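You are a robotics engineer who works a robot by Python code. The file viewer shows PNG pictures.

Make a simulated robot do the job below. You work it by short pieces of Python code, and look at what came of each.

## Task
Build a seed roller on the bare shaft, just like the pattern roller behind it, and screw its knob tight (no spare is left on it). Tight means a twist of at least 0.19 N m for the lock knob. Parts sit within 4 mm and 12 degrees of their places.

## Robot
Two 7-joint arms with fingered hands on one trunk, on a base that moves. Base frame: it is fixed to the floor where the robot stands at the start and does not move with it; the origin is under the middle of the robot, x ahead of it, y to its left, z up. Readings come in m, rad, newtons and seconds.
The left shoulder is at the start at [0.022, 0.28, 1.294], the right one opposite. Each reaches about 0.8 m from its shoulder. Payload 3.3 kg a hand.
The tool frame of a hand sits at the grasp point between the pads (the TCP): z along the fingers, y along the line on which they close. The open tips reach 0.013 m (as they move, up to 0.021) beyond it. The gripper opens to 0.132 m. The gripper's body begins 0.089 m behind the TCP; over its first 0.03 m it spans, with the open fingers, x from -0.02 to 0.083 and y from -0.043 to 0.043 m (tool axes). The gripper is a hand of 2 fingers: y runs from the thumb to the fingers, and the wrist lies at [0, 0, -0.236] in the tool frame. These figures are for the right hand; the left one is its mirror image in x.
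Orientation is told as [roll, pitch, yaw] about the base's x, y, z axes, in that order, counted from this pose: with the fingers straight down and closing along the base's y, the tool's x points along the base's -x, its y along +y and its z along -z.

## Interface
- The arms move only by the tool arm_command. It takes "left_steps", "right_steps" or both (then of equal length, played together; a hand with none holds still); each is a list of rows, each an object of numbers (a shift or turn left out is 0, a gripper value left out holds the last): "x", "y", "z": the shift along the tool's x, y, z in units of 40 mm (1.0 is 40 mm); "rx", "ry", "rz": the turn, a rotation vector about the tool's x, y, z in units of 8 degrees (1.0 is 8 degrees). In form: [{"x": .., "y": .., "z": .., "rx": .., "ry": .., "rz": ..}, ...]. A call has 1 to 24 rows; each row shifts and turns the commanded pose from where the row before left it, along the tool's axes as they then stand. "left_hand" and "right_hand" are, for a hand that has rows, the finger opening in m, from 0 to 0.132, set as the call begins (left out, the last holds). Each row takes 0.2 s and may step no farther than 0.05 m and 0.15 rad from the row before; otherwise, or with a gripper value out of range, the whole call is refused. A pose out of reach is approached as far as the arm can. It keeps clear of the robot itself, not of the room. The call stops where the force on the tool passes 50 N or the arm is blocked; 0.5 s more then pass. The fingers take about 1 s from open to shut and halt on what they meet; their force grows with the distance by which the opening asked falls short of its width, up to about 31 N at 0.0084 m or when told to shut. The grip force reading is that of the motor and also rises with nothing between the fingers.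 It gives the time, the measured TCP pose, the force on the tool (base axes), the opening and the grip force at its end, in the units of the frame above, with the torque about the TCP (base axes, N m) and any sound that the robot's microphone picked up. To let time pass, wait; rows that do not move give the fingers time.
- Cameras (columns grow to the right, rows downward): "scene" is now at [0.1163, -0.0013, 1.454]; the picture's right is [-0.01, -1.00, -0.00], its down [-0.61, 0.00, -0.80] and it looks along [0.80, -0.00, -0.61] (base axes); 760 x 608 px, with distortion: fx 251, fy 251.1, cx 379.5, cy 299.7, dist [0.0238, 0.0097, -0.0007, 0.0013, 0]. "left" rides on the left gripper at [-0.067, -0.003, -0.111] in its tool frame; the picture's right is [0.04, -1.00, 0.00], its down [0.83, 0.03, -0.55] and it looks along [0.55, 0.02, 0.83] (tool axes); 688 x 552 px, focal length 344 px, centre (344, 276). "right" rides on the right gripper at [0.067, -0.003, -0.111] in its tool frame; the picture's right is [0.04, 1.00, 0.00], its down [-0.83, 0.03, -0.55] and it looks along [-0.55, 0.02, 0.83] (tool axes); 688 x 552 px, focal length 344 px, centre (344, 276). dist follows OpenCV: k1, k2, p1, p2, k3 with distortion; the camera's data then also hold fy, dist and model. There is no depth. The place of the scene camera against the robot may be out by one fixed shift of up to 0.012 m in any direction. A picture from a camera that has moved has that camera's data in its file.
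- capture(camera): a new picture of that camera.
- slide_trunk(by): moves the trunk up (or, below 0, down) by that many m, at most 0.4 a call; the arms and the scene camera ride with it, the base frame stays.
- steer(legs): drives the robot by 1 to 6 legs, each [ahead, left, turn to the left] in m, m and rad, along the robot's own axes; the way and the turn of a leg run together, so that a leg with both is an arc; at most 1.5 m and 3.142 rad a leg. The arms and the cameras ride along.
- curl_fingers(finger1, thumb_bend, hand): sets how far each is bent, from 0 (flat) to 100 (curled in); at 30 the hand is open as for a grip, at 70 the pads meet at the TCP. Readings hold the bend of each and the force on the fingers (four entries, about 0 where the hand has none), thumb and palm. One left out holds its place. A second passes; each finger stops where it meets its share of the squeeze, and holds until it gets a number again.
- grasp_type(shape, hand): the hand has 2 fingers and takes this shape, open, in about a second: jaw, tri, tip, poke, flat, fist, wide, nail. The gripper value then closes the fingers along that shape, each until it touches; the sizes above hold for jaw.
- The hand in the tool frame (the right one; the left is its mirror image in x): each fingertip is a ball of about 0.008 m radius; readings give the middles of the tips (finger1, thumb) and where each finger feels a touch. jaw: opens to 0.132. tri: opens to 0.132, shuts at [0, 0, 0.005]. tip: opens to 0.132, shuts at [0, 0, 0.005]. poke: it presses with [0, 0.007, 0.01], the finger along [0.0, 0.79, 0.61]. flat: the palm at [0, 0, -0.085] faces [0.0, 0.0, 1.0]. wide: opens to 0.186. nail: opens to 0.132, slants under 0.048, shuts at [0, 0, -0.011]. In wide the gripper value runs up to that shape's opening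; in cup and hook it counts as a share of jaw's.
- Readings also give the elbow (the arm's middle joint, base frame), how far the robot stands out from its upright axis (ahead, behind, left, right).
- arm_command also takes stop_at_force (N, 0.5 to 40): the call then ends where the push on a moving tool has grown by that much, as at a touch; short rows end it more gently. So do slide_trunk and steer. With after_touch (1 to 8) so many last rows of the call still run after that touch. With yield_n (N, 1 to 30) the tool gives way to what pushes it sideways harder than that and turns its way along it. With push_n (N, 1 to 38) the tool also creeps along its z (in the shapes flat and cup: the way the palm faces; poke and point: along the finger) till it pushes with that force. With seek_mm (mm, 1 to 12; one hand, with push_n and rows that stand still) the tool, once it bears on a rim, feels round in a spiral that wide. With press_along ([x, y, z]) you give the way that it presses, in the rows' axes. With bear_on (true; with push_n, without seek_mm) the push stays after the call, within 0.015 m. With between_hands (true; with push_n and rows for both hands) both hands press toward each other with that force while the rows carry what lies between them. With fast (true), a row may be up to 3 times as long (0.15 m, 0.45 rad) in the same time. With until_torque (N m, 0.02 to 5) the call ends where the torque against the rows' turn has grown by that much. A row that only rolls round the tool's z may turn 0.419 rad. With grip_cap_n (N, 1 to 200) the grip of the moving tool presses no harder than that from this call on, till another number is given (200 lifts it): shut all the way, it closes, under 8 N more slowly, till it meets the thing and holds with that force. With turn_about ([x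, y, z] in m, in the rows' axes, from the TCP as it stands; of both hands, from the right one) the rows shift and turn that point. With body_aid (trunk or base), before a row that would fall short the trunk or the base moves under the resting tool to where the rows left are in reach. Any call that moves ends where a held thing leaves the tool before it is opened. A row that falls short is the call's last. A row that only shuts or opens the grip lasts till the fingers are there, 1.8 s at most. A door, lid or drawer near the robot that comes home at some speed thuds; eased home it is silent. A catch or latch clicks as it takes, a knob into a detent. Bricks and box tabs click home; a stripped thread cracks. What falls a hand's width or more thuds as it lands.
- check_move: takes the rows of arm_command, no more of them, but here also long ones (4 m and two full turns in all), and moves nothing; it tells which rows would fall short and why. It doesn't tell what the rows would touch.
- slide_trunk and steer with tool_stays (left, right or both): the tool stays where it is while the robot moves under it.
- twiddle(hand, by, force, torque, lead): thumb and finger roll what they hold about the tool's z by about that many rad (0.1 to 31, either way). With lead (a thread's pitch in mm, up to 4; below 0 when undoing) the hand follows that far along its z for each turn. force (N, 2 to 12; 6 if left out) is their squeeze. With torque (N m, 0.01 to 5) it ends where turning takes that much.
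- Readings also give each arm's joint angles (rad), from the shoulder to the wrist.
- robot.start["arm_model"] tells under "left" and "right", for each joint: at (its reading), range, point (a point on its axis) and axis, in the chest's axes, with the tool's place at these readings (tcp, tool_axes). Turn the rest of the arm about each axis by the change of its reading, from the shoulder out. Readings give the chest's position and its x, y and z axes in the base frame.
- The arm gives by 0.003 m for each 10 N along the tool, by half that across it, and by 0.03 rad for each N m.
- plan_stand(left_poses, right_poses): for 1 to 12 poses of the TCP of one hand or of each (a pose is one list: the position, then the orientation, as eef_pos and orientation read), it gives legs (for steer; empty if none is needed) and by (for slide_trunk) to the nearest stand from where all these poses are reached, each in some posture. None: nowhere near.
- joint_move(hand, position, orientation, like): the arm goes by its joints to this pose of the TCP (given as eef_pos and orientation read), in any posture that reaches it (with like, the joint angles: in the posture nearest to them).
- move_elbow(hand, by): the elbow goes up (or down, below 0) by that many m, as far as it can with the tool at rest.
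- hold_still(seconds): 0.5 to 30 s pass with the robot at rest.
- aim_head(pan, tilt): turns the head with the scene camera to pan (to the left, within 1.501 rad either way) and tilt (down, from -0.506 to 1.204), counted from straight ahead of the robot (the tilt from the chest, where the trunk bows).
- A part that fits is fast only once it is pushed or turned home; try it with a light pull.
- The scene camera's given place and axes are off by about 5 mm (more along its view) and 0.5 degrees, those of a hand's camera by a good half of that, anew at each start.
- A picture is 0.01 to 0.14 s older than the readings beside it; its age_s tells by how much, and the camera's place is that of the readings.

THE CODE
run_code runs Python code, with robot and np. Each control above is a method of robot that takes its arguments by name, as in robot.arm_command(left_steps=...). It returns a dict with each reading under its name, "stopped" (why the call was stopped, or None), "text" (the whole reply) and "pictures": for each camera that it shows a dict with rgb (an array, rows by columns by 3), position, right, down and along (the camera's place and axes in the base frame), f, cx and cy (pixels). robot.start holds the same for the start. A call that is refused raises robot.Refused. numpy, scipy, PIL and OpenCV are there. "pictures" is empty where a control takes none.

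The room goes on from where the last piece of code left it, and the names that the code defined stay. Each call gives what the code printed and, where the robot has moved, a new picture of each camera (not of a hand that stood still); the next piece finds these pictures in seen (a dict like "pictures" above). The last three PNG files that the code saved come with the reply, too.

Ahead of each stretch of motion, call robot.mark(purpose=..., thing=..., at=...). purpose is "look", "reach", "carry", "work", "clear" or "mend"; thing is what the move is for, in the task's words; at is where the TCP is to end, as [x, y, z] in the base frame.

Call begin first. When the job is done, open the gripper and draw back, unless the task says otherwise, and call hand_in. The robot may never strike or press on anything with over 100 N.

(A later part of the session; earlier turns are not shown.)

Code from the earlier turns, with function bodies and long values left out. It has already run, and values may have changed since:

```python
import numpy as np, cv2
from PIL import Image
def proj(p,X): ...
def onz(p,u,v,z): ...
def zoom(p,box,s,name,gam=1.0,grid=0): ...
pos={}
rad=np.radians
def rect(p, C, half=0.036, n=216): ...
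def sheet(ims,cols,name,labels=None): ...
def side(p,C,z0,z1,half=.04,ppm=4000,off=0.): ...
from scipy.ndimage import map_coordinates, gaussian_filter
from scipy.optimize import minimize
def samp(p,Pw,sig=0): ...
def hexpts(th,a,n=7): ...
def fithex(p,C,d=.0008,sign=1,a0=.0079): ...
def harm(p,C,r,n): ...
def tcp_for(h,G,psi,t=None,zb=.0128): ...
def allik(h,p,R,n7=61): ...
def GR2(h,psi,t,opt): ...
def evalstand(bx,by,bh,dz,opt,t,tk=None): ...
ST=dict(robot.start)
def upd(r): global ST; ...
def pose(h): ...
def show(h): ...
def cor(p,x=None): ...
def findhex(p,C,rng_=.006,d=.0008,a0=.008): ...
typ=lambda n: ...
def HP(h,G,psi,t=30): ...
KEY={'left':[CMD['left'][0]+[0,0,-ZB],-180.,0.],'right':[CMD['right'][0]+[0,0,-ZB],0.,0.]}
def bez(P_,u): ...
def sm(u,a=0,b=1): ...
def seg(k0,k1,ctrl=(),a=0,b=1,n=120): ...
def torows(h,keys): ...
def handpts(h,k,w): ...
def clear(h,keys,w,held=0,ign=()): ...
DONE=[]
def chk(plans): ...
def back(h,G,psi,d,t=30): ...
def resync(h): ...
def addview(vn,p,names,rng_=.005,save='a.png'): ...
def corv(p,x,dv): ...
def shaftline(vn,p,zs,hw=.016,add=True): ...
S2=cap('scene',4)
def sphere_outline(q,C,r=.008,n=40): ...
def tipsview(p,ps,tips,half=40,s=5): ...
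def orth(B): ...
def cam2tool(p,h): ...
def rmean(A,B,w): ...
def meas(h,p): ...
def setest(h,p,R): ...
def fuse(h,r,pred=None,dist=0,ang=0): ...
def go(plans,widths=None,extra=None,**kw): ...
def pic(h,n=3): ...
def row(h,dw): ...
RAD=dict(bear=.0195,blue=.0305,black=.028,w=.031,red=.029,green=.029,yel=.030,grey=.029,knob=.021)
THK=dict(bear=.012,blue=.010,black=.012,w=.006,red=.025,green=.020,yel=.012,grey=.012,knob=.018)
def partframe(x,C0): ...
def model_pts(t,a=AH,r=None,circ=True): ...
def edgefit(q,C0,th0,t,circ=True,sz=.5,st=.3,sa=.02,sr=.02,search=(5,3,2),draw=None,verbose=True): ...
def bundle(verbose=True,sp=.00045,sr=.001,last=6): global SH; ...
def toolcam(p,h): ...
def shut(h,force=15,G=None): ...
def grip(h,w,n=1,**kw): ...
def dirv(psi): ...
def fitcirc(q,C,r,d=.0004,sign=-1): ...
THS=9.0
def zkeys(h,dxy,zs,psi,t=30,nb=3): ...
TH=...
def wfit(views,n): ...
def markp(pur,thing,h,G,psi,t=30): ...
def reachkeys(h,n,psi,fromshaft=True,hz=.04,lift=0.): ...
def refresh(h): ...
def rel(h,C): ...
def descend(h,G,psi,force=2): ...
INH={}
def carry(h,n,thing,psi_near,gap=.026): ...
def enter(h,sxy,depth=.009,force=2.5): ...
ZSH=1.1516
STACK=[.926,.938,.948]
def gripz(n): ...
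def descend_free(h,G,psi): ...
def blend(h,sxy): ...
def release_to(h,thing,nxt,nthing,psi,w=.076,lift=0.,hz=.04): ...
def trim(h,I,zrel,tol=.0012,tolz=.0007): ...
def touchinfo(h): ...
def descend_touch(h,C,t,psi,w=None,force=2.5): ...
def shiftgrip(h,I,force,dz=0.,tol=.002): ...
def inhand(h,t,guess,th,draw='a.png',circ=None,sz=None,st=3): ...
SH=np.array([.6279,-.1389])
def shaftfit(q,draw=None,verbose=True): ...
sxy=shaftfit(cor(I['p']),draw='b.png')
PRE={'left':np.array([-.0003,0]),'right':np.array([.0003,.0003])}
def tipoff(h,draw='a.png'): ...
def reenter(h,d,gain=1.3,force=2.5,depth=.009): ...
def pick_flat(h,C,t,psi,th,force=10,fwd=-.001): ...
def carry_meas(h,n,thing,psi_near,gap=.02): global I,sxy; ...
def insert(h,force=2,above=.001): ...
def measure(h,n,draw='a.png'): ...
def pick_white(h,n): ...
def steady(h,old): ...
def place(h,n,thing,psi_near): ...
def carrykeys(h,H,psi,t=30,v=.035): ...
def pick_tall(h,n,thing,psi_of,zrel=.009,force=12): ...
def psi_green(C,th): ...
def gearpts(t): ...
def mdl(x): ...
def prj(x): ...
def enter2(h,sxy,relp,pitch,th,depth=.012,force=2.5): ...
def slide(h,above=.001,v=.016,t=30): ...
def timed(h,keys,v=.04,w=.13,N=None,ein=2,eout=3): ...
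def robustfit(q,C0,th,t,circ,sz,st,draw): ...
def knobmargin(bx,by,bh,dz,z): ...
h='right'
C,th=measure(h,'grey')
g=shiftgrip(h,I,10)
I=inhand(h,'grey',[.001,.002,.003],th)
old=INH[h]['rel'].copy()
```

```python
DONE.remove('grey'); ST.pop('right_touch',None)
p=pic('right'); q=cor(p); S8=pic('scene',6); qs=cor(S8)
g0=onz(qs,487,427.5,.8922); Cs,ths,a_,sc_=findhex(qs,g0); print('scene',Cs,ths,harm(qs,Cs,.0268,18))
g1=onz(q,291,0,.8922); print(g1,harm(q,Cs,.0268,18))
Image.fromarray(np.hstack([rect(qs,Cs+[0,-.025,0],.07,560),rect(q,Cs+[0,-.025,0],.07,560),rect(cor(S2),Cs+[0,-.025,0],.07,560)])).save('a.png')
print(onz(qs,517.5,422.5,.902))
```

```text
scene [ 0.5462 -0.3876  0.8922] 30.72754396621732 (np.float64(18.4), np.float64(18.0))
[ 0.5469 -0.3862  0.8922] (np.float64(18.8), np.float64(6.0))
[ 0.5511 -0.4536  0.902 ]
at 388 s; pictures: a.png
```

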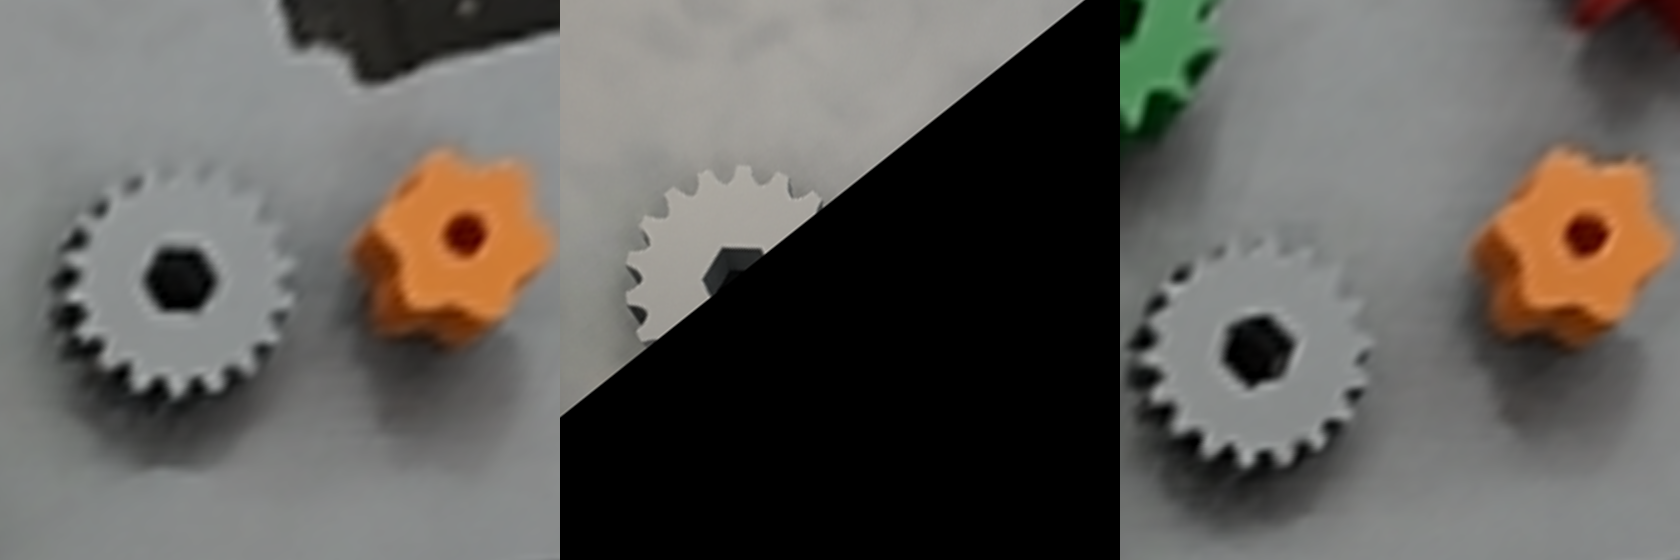

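```python
pos['grey']=np.array([.5465,-.387,.8922]); TH['grey']=28.5; pos['knob']=np.array([.5518,-.4532,.902])
for ps in(58.5,78.5): print(ps,clear(h,[[np.r_[pos['grey'][:2],.8895],ps,30]],.068,ign=['grey']))
psi=58.5; G=np.r_[pos['grey'][:2],.8895]; H=G+[0,0,.04]-dirv(psi)*.01
k=timed(h,seg(KEY[h],[H,psi,30],[H+[0,0,.05]],0,.9),v=.025); print(len(k),clear(h,k,.068))
markp('mend','grey gear',h,G,psi)
go({h:k},{h:.068})
C,th=measure(h,'grey'); print(harm(cor(pic(h)),C,.027,18))
```

```text
58.5 {'knob': 0.013, 'table': 0.001}
78.5 {'table': 0.001}
8 {}
right t=389.9 stop=None err [-0.4  1.1 -1.5] [-0.19  0.09  0.12] G [ 0.5409 -0.3947  0.9282] psi 58.6 t 29.8 F [-0.1, -0.5, 0.0] M [-0.02, -0.02, -0.01] w 0.0685 gf 0.1 q [ 1.51  1.1  -1.92  2.03 -0.69 -0.12 -0.21]
grey C [ 0.5446 -0.3888  0.8922] d [-0.02 -0.03  0.03] tilt [-0.2 -0. ] th 28.8 a 8.08 r 28.50 med|e| 0.09 n 54
   rel [  6.8  -0.2 -35.7]
(np.float64(18.4), np.float64(22.3))
at 390 s; pictures: scene, right, a.png
```

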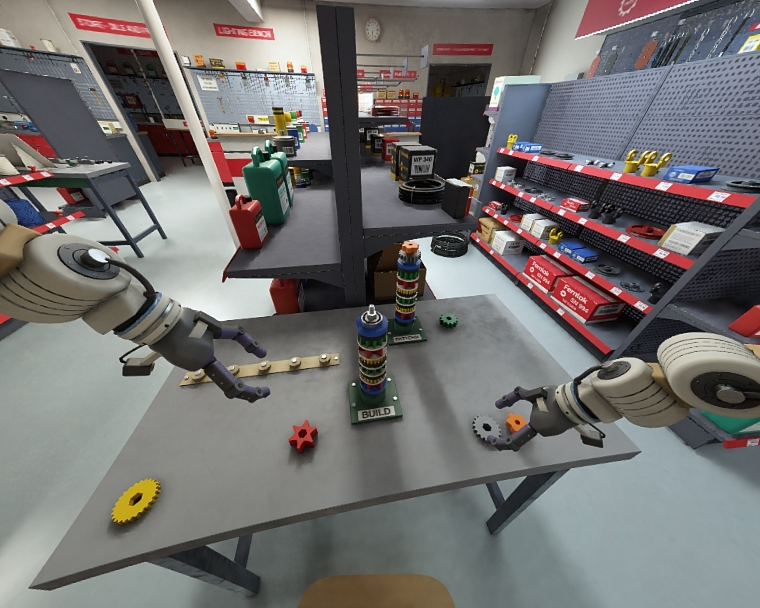

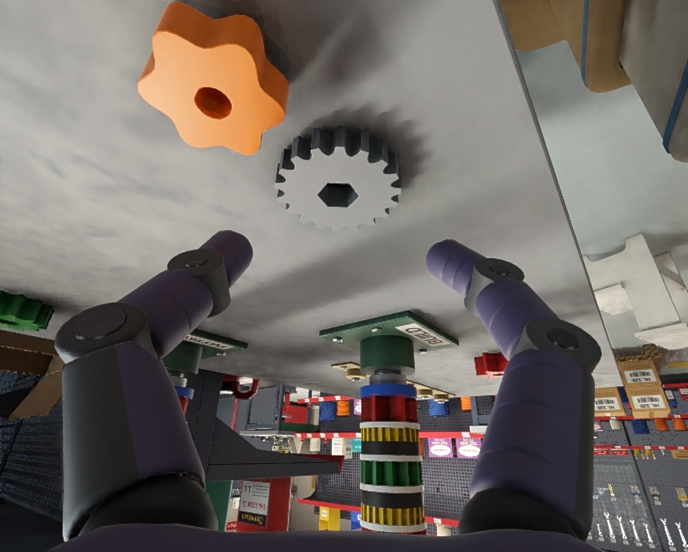

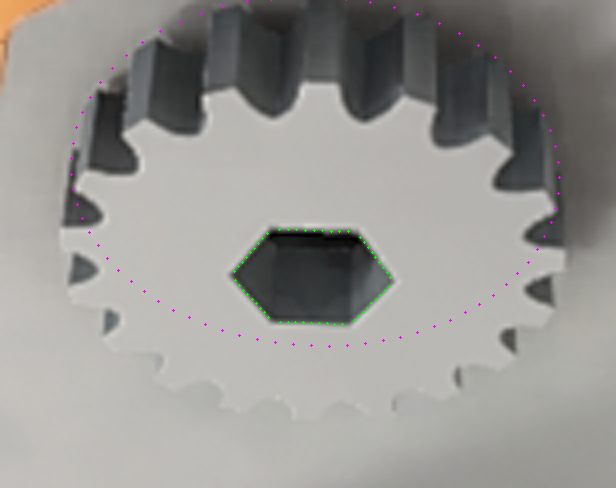

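```python
descend_touch(h,C+dirv(58.4)*.0003,'grey',58.4)
I=inhand(h,'grey',[0,0,.0025],th,st=.3)
g=shiftgrip(h,I,18,dz=-.001,tol=.0015)
I=inhand(h,'grey',g,th); print(ST['right_finger forces'],ST.get('right_mean force'))
zoom(I['p'],(220,180,470,320),5,'b.png',.6)
```

```text
right t=393.3 stop=stopped in row 12 (right hand): the force on the tool changed by as much as was asked; the commanded pose now lies on the row's line, as far along as the tool got err [0. 0. 0.] [0. 0. 0.] G [ 0.5451 -0.3905  0.8907] psi 58.5 t 29.8 F [0.0, 0.6, 1.6] M [0.03, 0.07, 0.05] w 0.0686 gf 0.1 q [ 1.44  1.03 -1.99  1.94 -0.56 -0.14 -0.26]
   >> right_touch: [[0.0048, 0.0428, 0.0139], -]
grey C [ 0.5439 -0.3902  0.8935] d [-0.28 -0.46  0.29] tilt [-0.1 -0.1] th 28.5 a 8.09 r 28.50 med|e| 0.10 n 54
   in hand [-0.4  1.1  2.8] tilt roll,pitch [-0.1  0.1]
right shifted [-0.  0. -1.] t 394.1 w 0.0549 gf 0.0 F [0.6, -0.4, 4.3]
right t=394.8 None err [-1.1  0.8 -0.2] w 0.0506 gf 18.3 F [-1.6, 0.5, 3.7] tips [[0.0004, 0.0342, 0.0054], [0.0, -0.0323, 0.004]] [17.5, 0.0, 0.0, 0.0, 15.0, 0.0]
   ball [-0.4 34.2 -0.1] touch [ 0.9 30.8 -1.9]
   ball [ -0.7 -32.3   1.3] touch [  0.6 -26.1   1.1]
grey C [ 0.5417 -0.3901  0.8944] d [-0.06 -0.1   0.07] tilt [-0.8 -0.2] th 28.4 a 8.08 r 28.50 med|e| 0.08 n 54
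   in hand [-1.7  2.8  3.9] tilt roll,pitch [-0.6  0.6]
[17.5, 0.0, 0.0, 0.0, 15.0, 0.0] [-0.13, 0.31, 2.99]
at 395 s; pictures: scene, right, a.png, b.png
```

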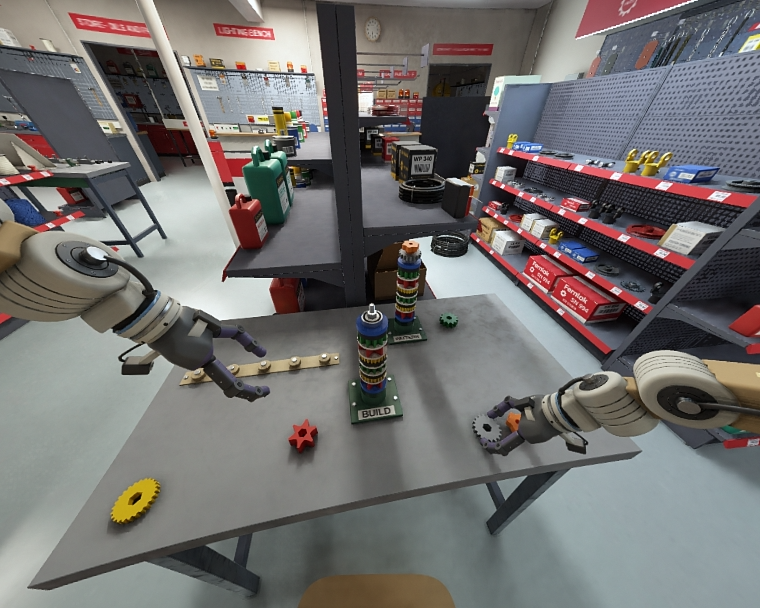

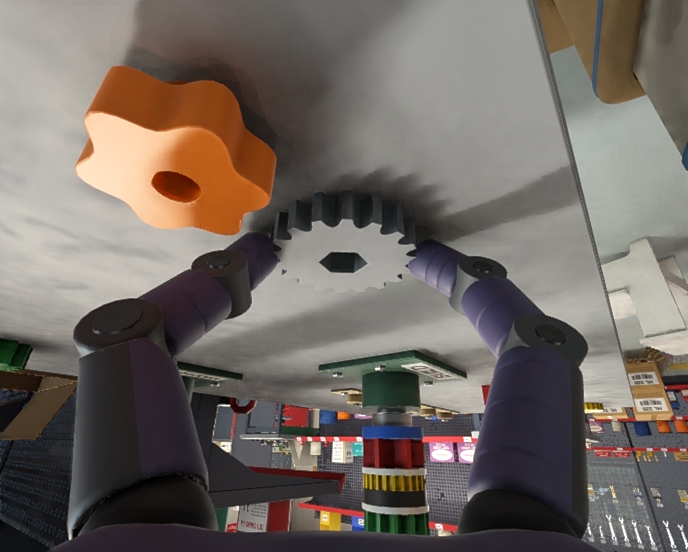

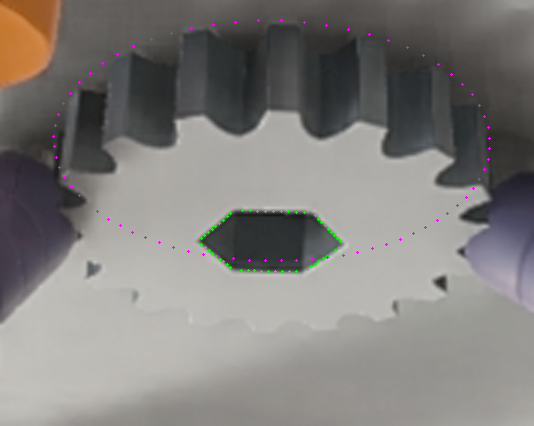

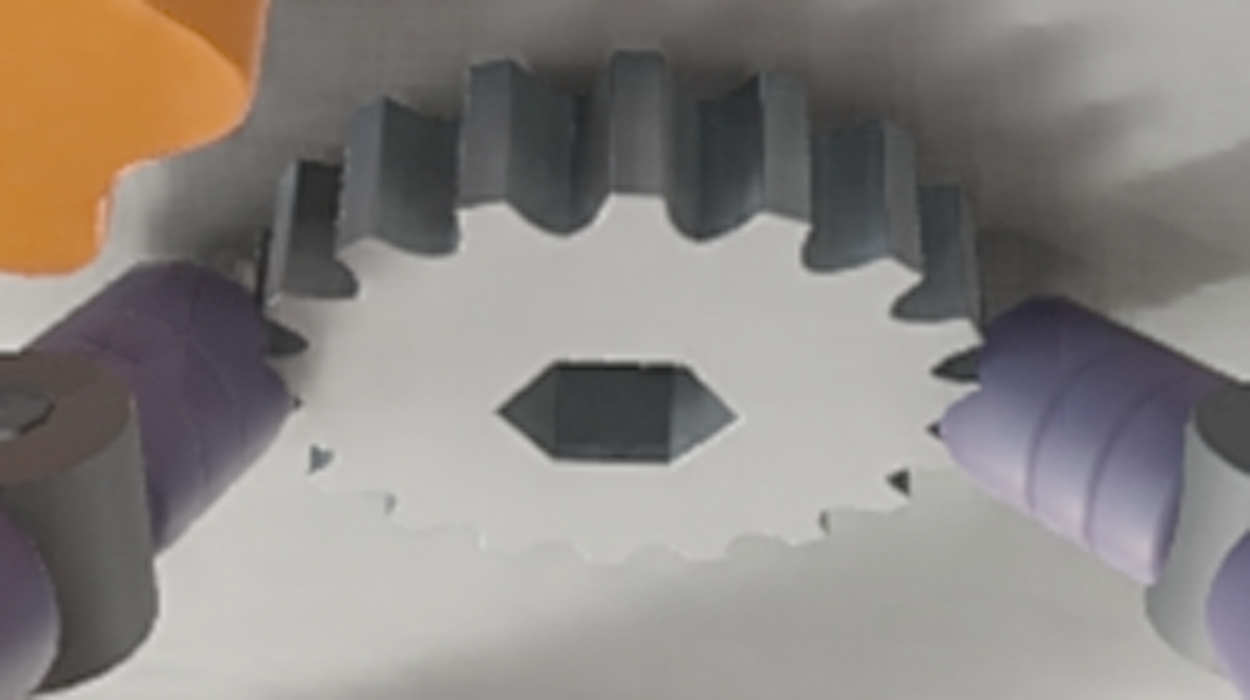

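```python
I0=inhand(h,'grey',[-.0004,.0028,.003],th,draw=None); p0=I0['p']
G0=KEY[h][0].copy(); k=[[G0+[0,0,z],KEY[h][1],KEY[h][2]] for z in(.001,.0025,.005,.008,.010)]
r=go({h:k},extra=[dict(x=0,y=0,z=0)]*3); touchinfo(h); print(r.get('right_mean force'),r['right_finger forces'])
I=inhand(h,'grey',[-.0004,.0028,.003],th)
Image.fromarray(np.vstack([zoom(p0,(220,180,470,320),4,None,.6),zoom(I['p'],(220,180,470,320),4,None,.6)])).save('b.png')
```

```text
grey C [ 0.5422 -0.3893  0.8939] d [-0.32 -0.55  0.35] tilt [-0.5 -0.4] th 28.3 a 8.09 r 28.50 med|e| 0.09 n 54
   in hand [-0.8  2.8  3.3] tilt roll,pitch [-0.6  0.2]
right t=396.5 stop=None err [0. 0. 0.] [0. 0. 0.] G [ 0.5455 -0.3894  0.9001] psi 58.4 t 29.8 F [-0.1, 0.2, -1.3] M [0.02, 0.02, -0.01] w 0.0508 gf 18.1 q [ 1.46  1.04 -1.98  1.96 -0.59 -0.14 -0.24]
   >> right_touch: [[-0.0018, 0.0293, 0.0045], [-0.0008, -0.0271, 0.005]]
   ball [-0.4 34.2 -0.1] touch [ 1.1 29.3  1.7]
   ball [ -0.7 -32.3   1.3] touch [  0.4 -27.1   0.9]
[-0.06, -0.24, -1.76] [16.3, 0.1, 0.0, 0.0, 16.3, 0.0]
grey C [ 0.5429 -0.3886  0.9033] d [-0.24 -0.41  0.26] tilt [-0.8 -0.5] th 27.5 a 8.09 r 28.50 med|e| 0.09 n 54
   in hand [-0.6  2.6  3.3] tilt roll,pitch [-0.8  0.4]
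at 397 s; pictures: scene, right, a.png, b.png
```

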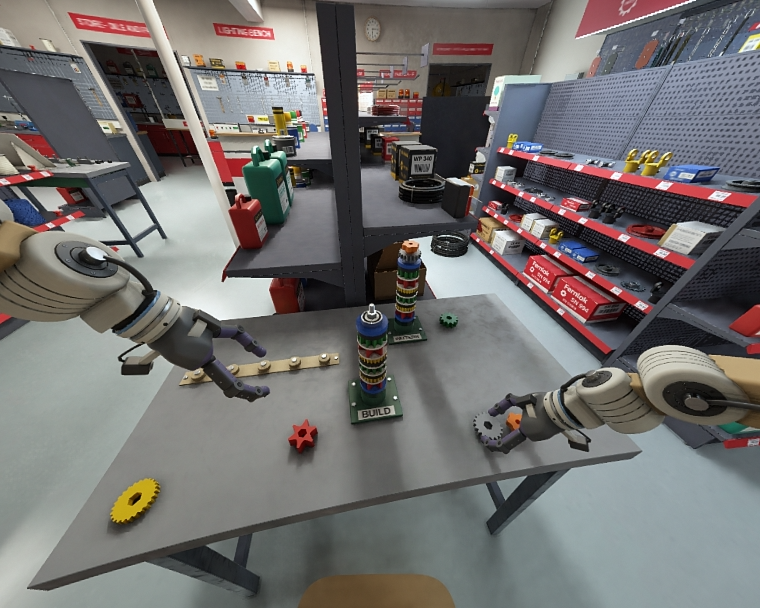

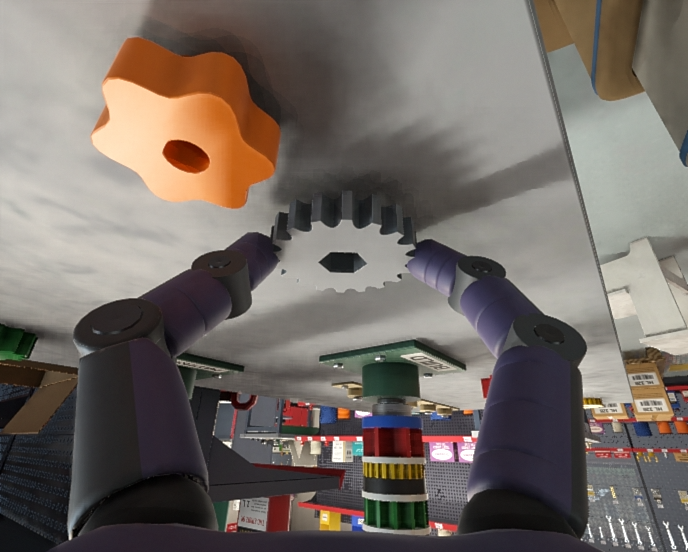

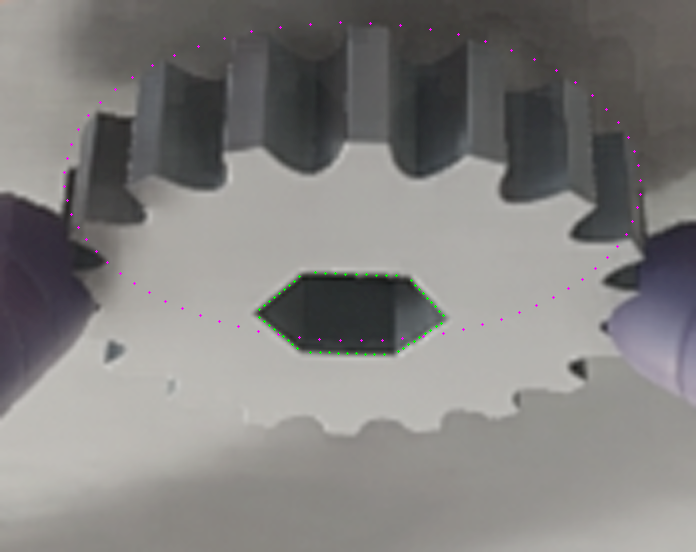

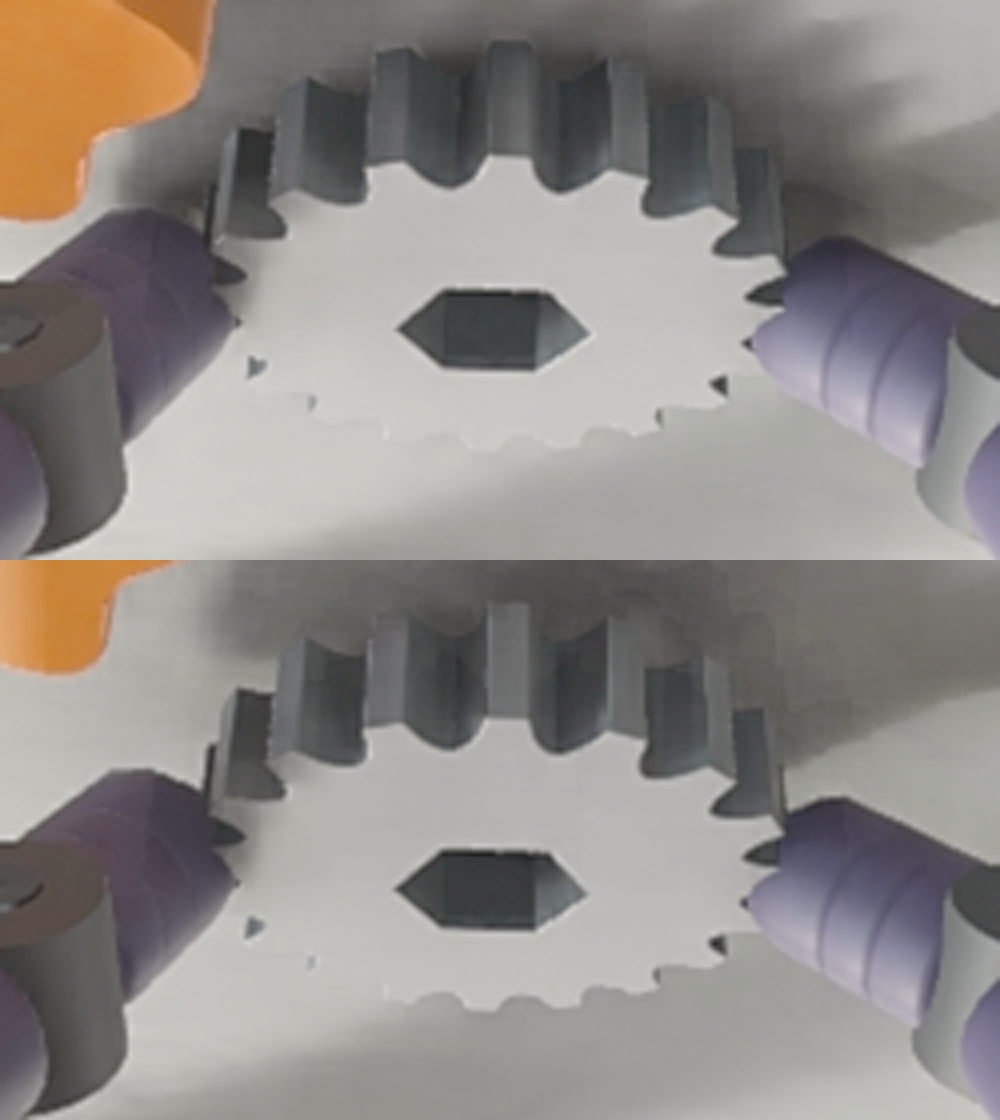

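```python
h='right'; print(list(pos), THK['grey'], RAD['grey'])
old=INH[h]['rel'].copy()
carry_meas(h,'grey','grey gear',40)
print(steady(h,old))
```

```text
['yelA', 'bearA', 'bearB', 'yelB', 'blueA', 'redA', 'redB', 'w1', 'w2', 'w5', 'blackA', 'blackB', 'grey', 'knob', 'redC', 'greenA', 'greenB', 'greenC', 'yelC', 'blueB', 'w3', 'w4', 'blackC', 'tip'] 0.012 0.0285
19 psi 40.0 {'shaft': 0.015}
right t=401.4 stop=None err [-3.4 -1.8 -0.1] [-0.07 -0.22 -0.17] G [ 0.6268 -0.1423  1.1972] psi 39.8 t 30.1 F [0.9, -0.4, -1.4] M [-0.04, 0.03, 0.01] w 0.0503 gf 17.4 q [ 2.15  0.13 -1.66  1.54 -1.17  0.19  0.84]
   >> right_touch: [[-0.0015, 0.0288, 0.005], [-0.0014, -0.0265, 0.0048]]
   ball [ 0.4 33.1  0.5] touch [ 1.  28.8  1.1]
   ball [ -0.8 -32.3   1.4] touch [  0.9 -26.5   1.4]
grey C [ 0.6247 -0.1408  1.2007] d [-0.35 -0.3   0.25] tilt [-1.1 -0. ] th 9.8 a 8.08 r 28.50 med|e| 0.08 n 54
   in hand [-0.6  2.5  3.5] tilt roll,pitch [-0.9  0.7]
shaft along 0.2 (used 0.1) lateral 0.7 R 9.05 [ 0.6275 -0.1383]
shaft-bore [2.8 2.5]
True
at 401 s; pictures: scene, right, a.png, b.png
```

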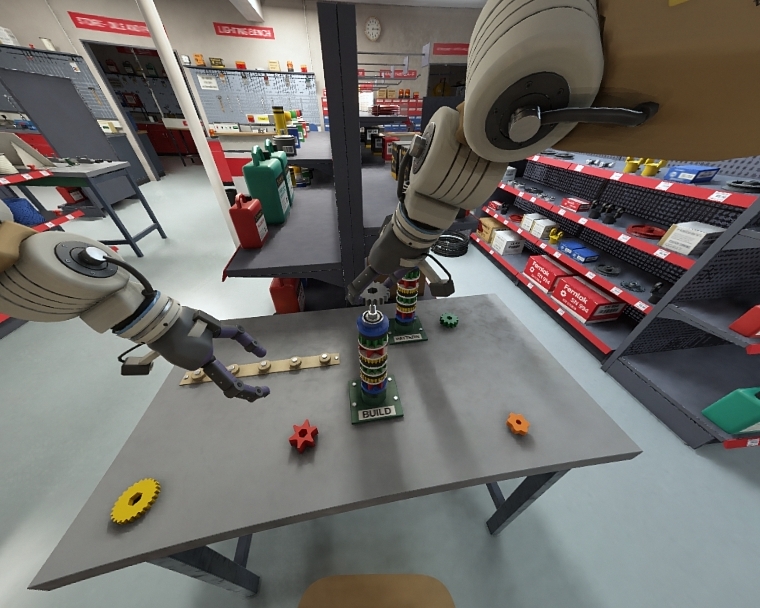

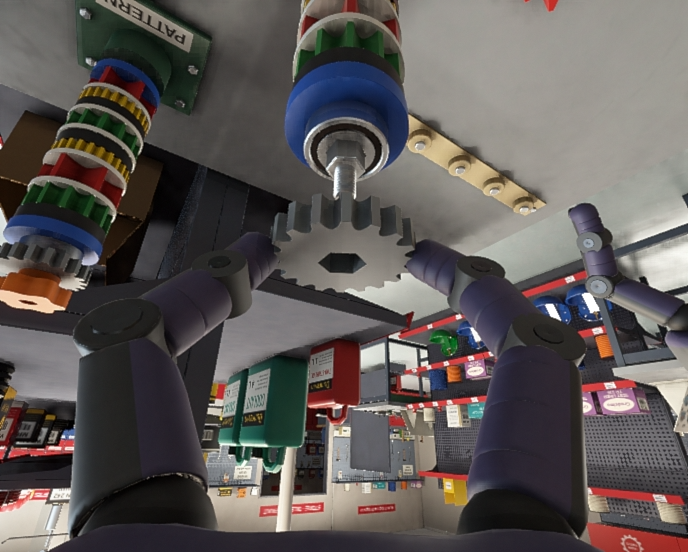

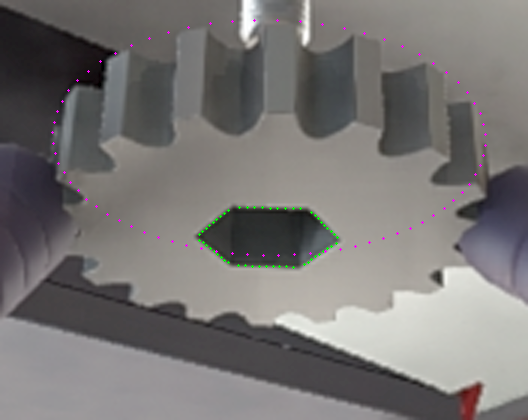

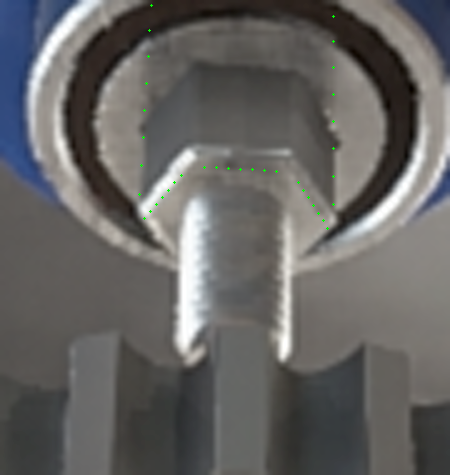

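```python
pl=cor(pic('left',4)); print(pl['position'])
im=side(pl,SH,1.11,1.22,half=.045,ppm=7000)
cv2.line(im,(im.shape[1]//2,0),(im.shape[1]//2,im.shape[0]),(0,255,0),1)
Image.fromarray(im).save('a.png')
d=np.r_[SH-pl['position'][:2],0]; d/=np.linalg.norm(d); l=np.array([d[1],-d[0],0]); print('right dir in image',l,'bore lateral mm',(I['C'][:2]-SH)@l[:2]*1e3)
q=cor(I['p']); cc=proj(q,np.r_[SH,ZSH])[0].astype(int); box=(cc[0]-45,max(cc[1]-45,0),cc[0]+45,cc[1]+50); z=zoom(q,box,9,None,.8)
an=rad(THS+60*np.arange(7))
for c,col in((SH,(0,255,0)),(SH-.002*dirv(40)[:2],(255,0,0))):
    for zz in (ZSH,STACK[-1]):
        V=np.c_[c[0]+.00905*np.cos(an),c[1]+.00905*np.sin(an),np.full(7,zz)]
        for u,v in proj(q,V): cv2.circle(z,(int((u-box[0]+.5)*9),int((v-box[1]+.5)*9)),2,col,-1)
    a=np.linspace(0,6.28,40)
    for u,v in proj(q,np.c_[c[0]+RAD['bear']*np.cos(a),c[1]+RAD['bear']*np.sin(a),np.full(40,STACK[-1])]): cv2.circle(z,(int((u-box[0]+.5)*9),int((v-box[1]+.5)*9)),2,col,-1)
Image.fromarray(z).save('b.png'); print(RAD, q['position'])
```

```text
[0.4972 0.1434 1.1675]
right dir in image [-0.9075 -0.42    0.    ] bore lateral mm 3.696038421287938
{'bear': np.float64(0.016993513682242004), 'blue': 0.0298, 'black': 0.0288, 'w': 0.03003, 'red': 0.029, 'green': 0.0285, 'yel': 0.029, 'grey': 0.0285, 'knob': 0.021} [ 0.5359 -0.2175  1.264 ]
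at 401 s; pictures: a.png, b.png
```

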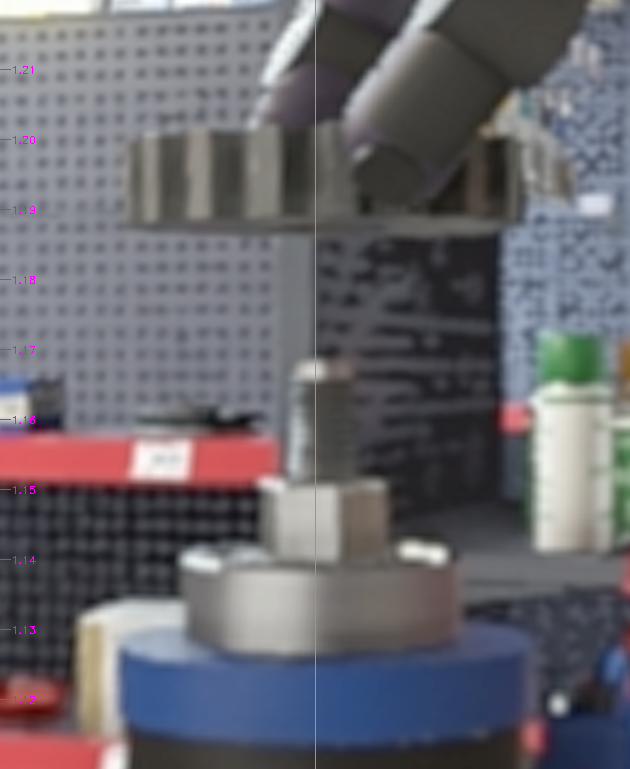

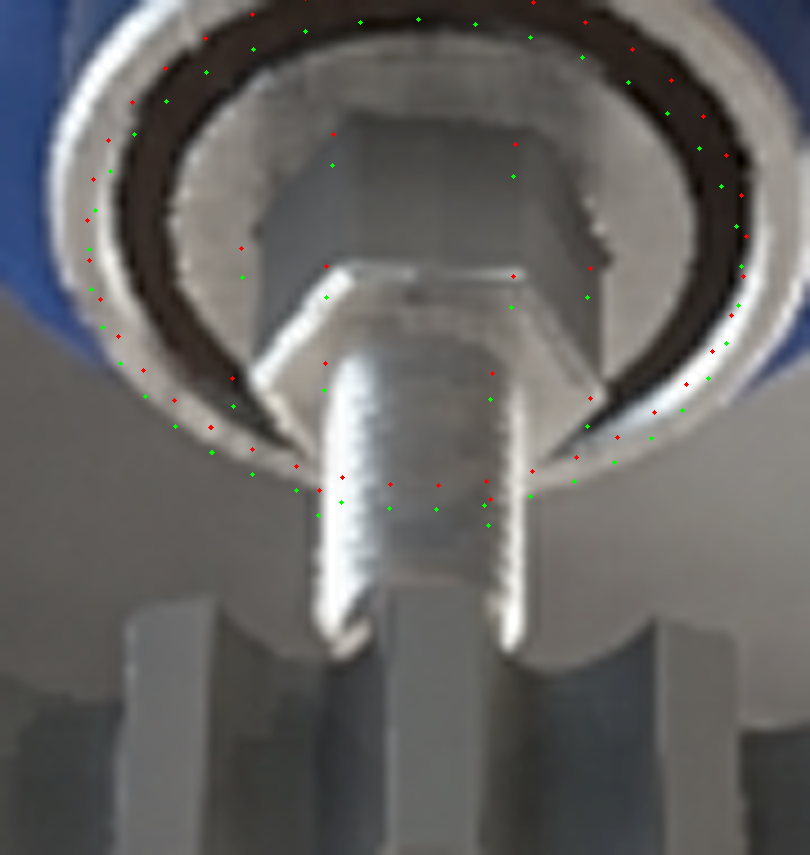

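```python
tgt=I['C'][:2]+.0003*dirv(40)[:2]+.0004*dirv(130)[:2]
ok=enter(h,tgt,force=2.5,depth=.012)
pl=cor(pic('left',4))
im=side(pl,SH,1.11,1.19,half=.045,ppm=7000)
cv2.line(im,(im.shape[1]//2,0),(im.shape[1]//2,im.shape[0]),(0,255,0),1)
Image.fromarray(im).save('b.png')
d=tipoff(h)
```

```text
right t=405.7 stop=stopped in row 18 (right hand): the force on the tool changed by as much as was asked; the commanded pose now lies on the row's line, as far along as the tool got err [0. 0. 0.] [0. 0. 0.] G [ 0.6285 -0.1408  1.151 ] psi 38.8 t 30.2 F [-0.5, 0.3, -1.0] M [-0.04, 0.01, 0.03] w 0.0500 gf 18.6 q [ 2.06  0.13 -1.71  1.61 -1.11  0.08  0.89]
   >> right_touch: [[-0.0014, 0.0281, 0.0046], [-0.0009, -0.0271, 0.0046]]
   bottom at 1.1425
tip minus bore (along,left) [-3.8  0.6  4.2] tip [ 0.6232 -0.1412  1.1587]
at 406 s; pictures: scene, right, b.png, a.png
```

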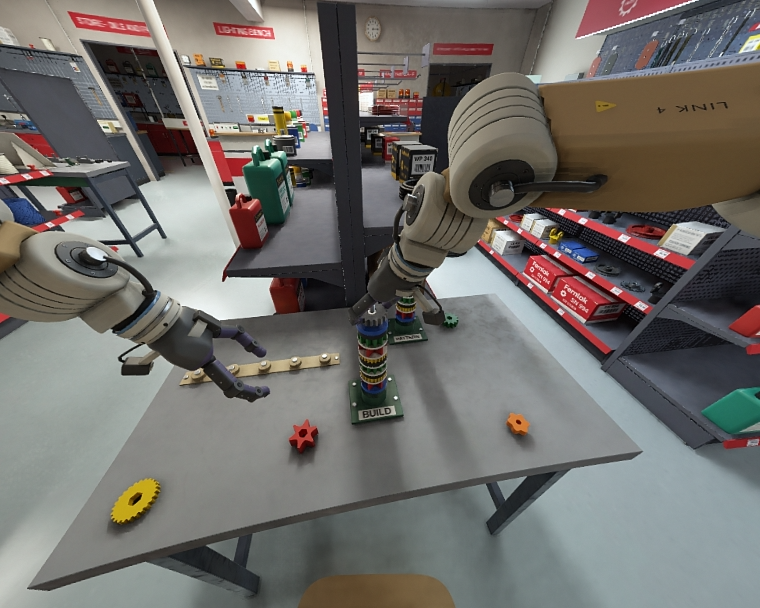

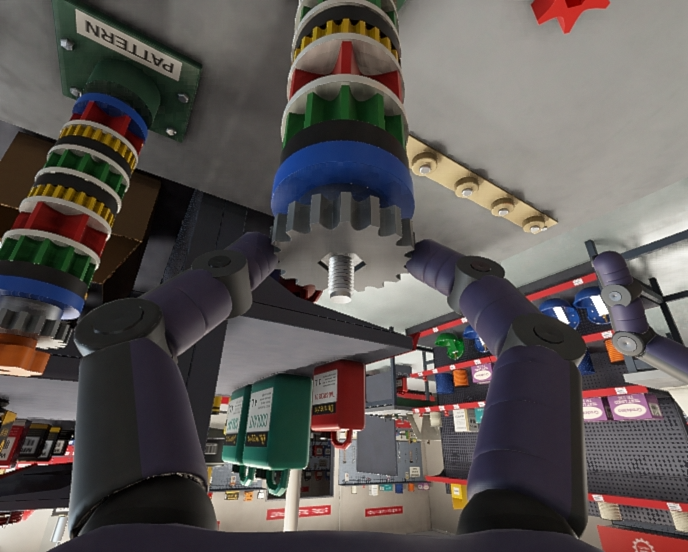

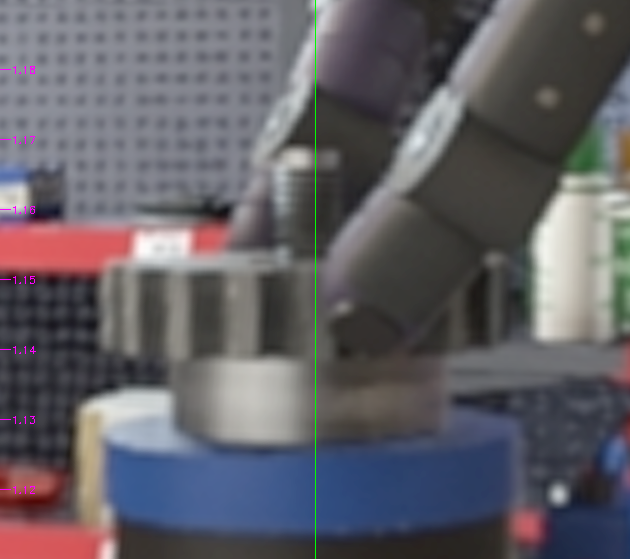

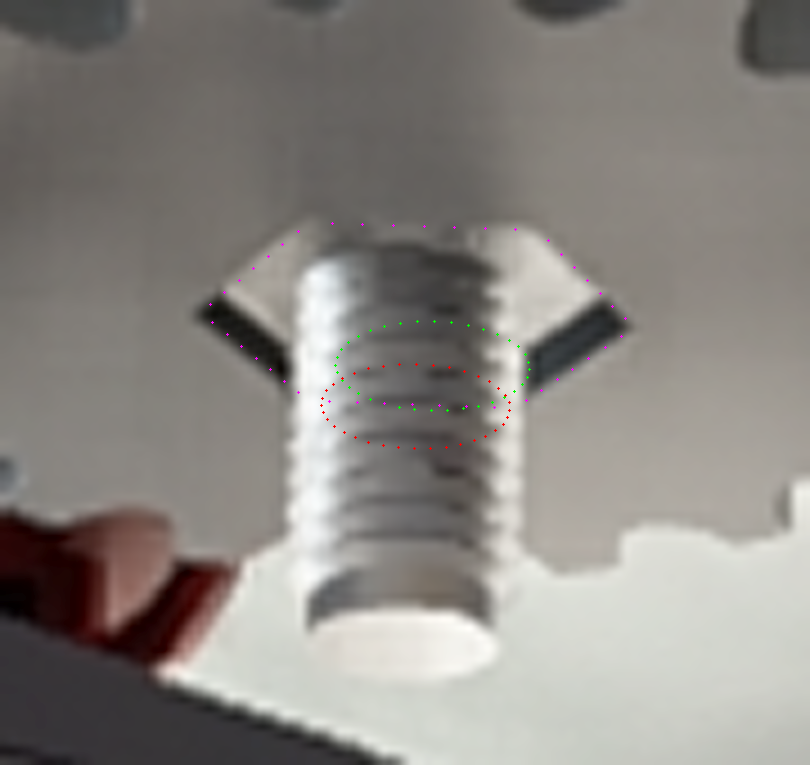

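```python
K0=np.array(pos['knob']); print(K0,TH.get('knob'))
up=np.array([0,0,1.])
def knobreach(psi):
    G=KEY[h][0]; H=np.r_[K0[:2],.94]
    k=seg(KEY[h],[H,psi,0],[G+up*.075-dirv(KEY[h][1])*.02,G+up*.07+np.array([-.06,-.16,0]),H+up*.2,H+up*.08],.15,.92)
    return timed(h,k,v=.04,w=.135,ein=3,eout=3),H
for psi in(80,140):
    k,H=knobreach(psi); print(psi,len(k),clear(h,k[1:],.072,ign=['tip'])); chk({h:k})
```

```text
[ 0.5518 -0.4532  0.902 ] None
80 16 {}
every row is in reach
right fingertips at the last pose, as now bent (base frame): [[0.52, -0.446, 0.939], [0.584, -0.457, 0.94]]
140 21 {}
every row is in reach
right fingertips at the last pose, as now bent (base frame): [[0.531, -0.477, 0.939], [0.573, -0.427, 0.94]]
at 406 s; pictures: scene
```

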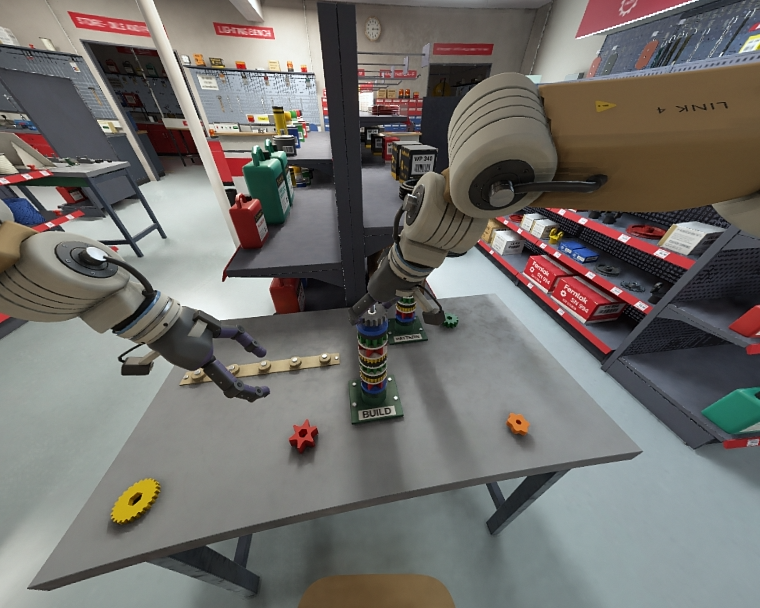

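```python
markp('clear','grey gear',h,*KEY[h]); grip(h,.072); STACK[-1]=1.141; STACK.append(1.153)
k,H=knobreach(140); c=clear(h,k[1:],.072,ign=['tip']); print(c)
markp('reach','lock knob',h,np.r_[K0[:2],.895],140,0)
r=go({h:k})
p=pic(h,4); q=cor(p)
Image.fromarray(rect(q,K0,.036,576)).save('a.png')
pl=cor(pic('left',4))
im=side(pl,SH,1.11,1.19,half=.045,ppm=7000)
cv2.line(im,(im.shape[1]//2,0),(im.shape[1]//2,im.shape[0]),(0,255,0),1)
Image.fromarray(im).save('b.png')
```

```text
right t=406.8 None err [-1.   1.8 -1.5] w 0.0722 gf 0.1 F [0.0, 0.9, 0.7] tips [[0.0008, 0.0438, 0.0053], [0.0002, -0.0449, 0.0046]] [0.0, 0.0, 0.1, 0.0, 0.0, 0.1]
{'stack': 0.015}
right t=412.1 stop=None err [ 1.2 -1.8  0.6] [0.17 0.11 0.13] G [ 0.553  -0.455   0.9406] psi 140.1 t 0.2 F [-0.6, -1.3, 0.0] M [0.02, -0.01, 0.03] w 0.0722 gf 0.0 q [ 1.85  0.66 -2.19  1.75 -1.09  0.13 -1.39]
at 412 s; pictures: scene, right, a.png, b.png
```

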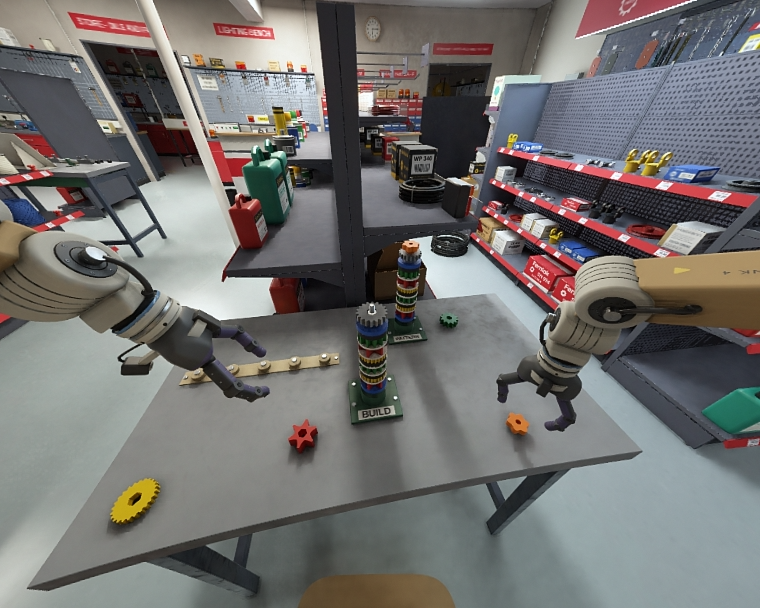

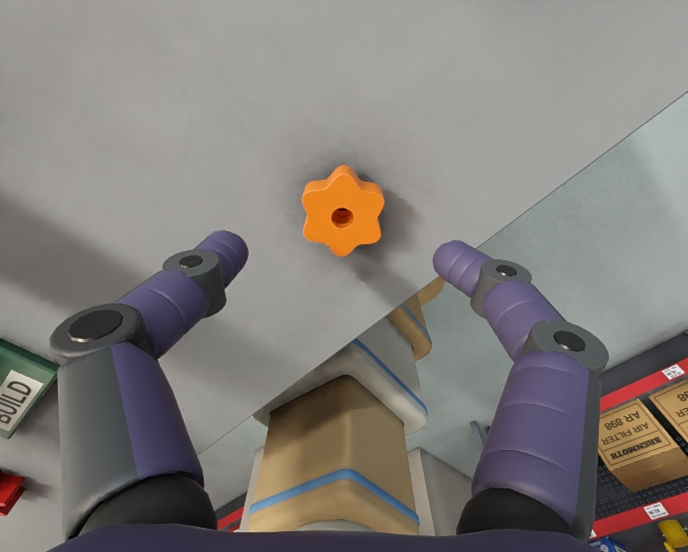

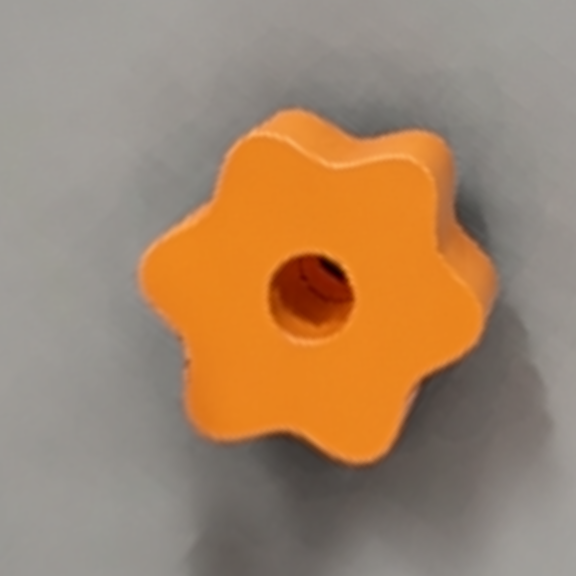

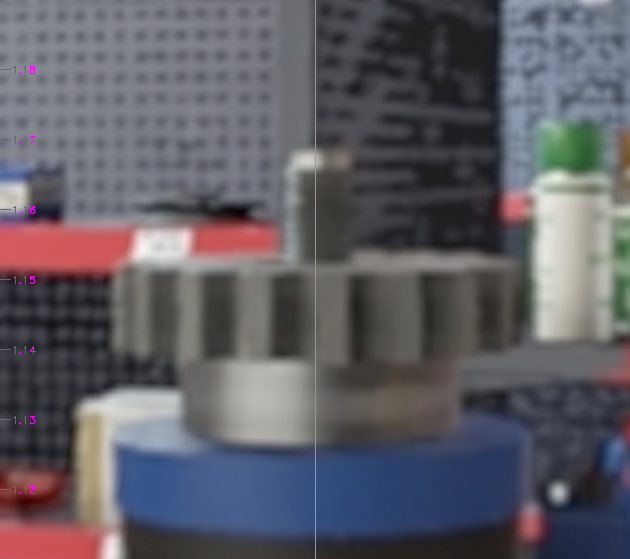

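```python
def knobfit(q,C,ph,draw='a.png',fitz=False,shape=None):
    g=gaussian_filter(np.sqrt(q['rgb'].astype(float)+8),(.6,.6,0))
    c,rh,_=fitcirc(q,C,.0053,sign=1)
    an=np.linspace(0,2*np.pi,180,endpoint=False)
    f=lambda P_:(lambda U:np.stack([map_coordinates(g[:,:,i],[U[:,1],U[:,0]],order=1,mode='nearest') for i in range(3)],1))(proj(q,P_))
    def out(x,d=0):
        r_=(x[3]+x[4]*np.cos(6*(an-rad(x[2])))+x[5]*np.cos(12*(an-rad(x[2])))+d)*1e-3
        return c+np.c_[x[0]*1e-3+r_*np.cos(an),x[1]*1e-3+r_*np.sin(an),0*an]
    sc=lambda x:-np.sqrt(np.linalg.norm(f(out(x,.3))-f(out(x,-.3)),axis=1)).mean()
    x0=min(([0,0,ph+a,r0,2.2,0] for a in np.arange(-12,12.1,1.5) for r0 in np.arange(18.4,20.1,.3)),key=sc)
    b=minimize(sc,x0,method='Nelder-Mead',options=dict(initial_simplex=np.array(x0)+np.vstack([np.zeros(6),np.diag([.3,.3,1,.2,.2,.2])]),maxiter=600)).x
    print('hole',c,'r %.2f'%rh,'star',b.round(2))
    if draw:
        z=np.ascontiguousarray(rect(q,c,.036,576))
        for P_ in np.vstack([out(b),c+rh*1e-3*np.c_[np.cos(an[::5]),np.sin(an[::5]),0*an[::5]]]): cv2.circle(z,(int(288-(P_[1]-c[1])*8000),int(288-(P_[0]-c[0])*8000)),1,(0,0,255),-1)
        Image.fromarray(z).save(draw)
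    return c,b
c1,b1=knobfit(q,np.array([.5506,-.4561,.902]),21,draw='b.png'); q1=q
assert np.linalg.norm(c1[:2]-[.5506,-.4561])<.001 and abs(b1[2]-21)<4
G=np.r_[c1[:2],.895]; psi=b1[2]+120
markp('reach','lock knob',h,G,psi,0)
k=timed(h,seg(KEY[h],[G,psi,0],[G+[0,0,.022]]),v=.012,ein=1,eout=2)
r=go({h:k},{h:.056})
q2=cor(pic(h,4)); c2,b2=knobfit(q2,c1,b1[2]); print('rel',(rel(h,c2)*1e3).round(1), r['right_fingertips'])
```

```text
hole [ 0.5507 -0.456   0.902 ] r 5.32 star [ 0.02 -0.15 20.58 19.52  2.39  0.01]
right t=413.7 stop=None err [ 0.7  0.  -0.3] [ 0.21 -0.21  0.11] G [ 0.5511 -0.456   0.8948] psi 140.6 t -0.0 F [0.4, -0.7, -0.1] M [0.0, -0.02, 0.01] w 0.0553 gf 0.0 q [ 1.73  0.65 -2.21  1.7  -1.01  0.05 -1.43]
hole [ 0.5506 -0.4563  0.902 ] r 5.31 star [-0.01 -0.07 20.48 19.47  2.39  0.02]
rel [0.3 0.6 7.2] [[-0.0001, 0.0355, 0.0051], [-0.0002, -0.0366, 0.0054]]
at 414 s; pictures: scene, right, b.png, a.png
```

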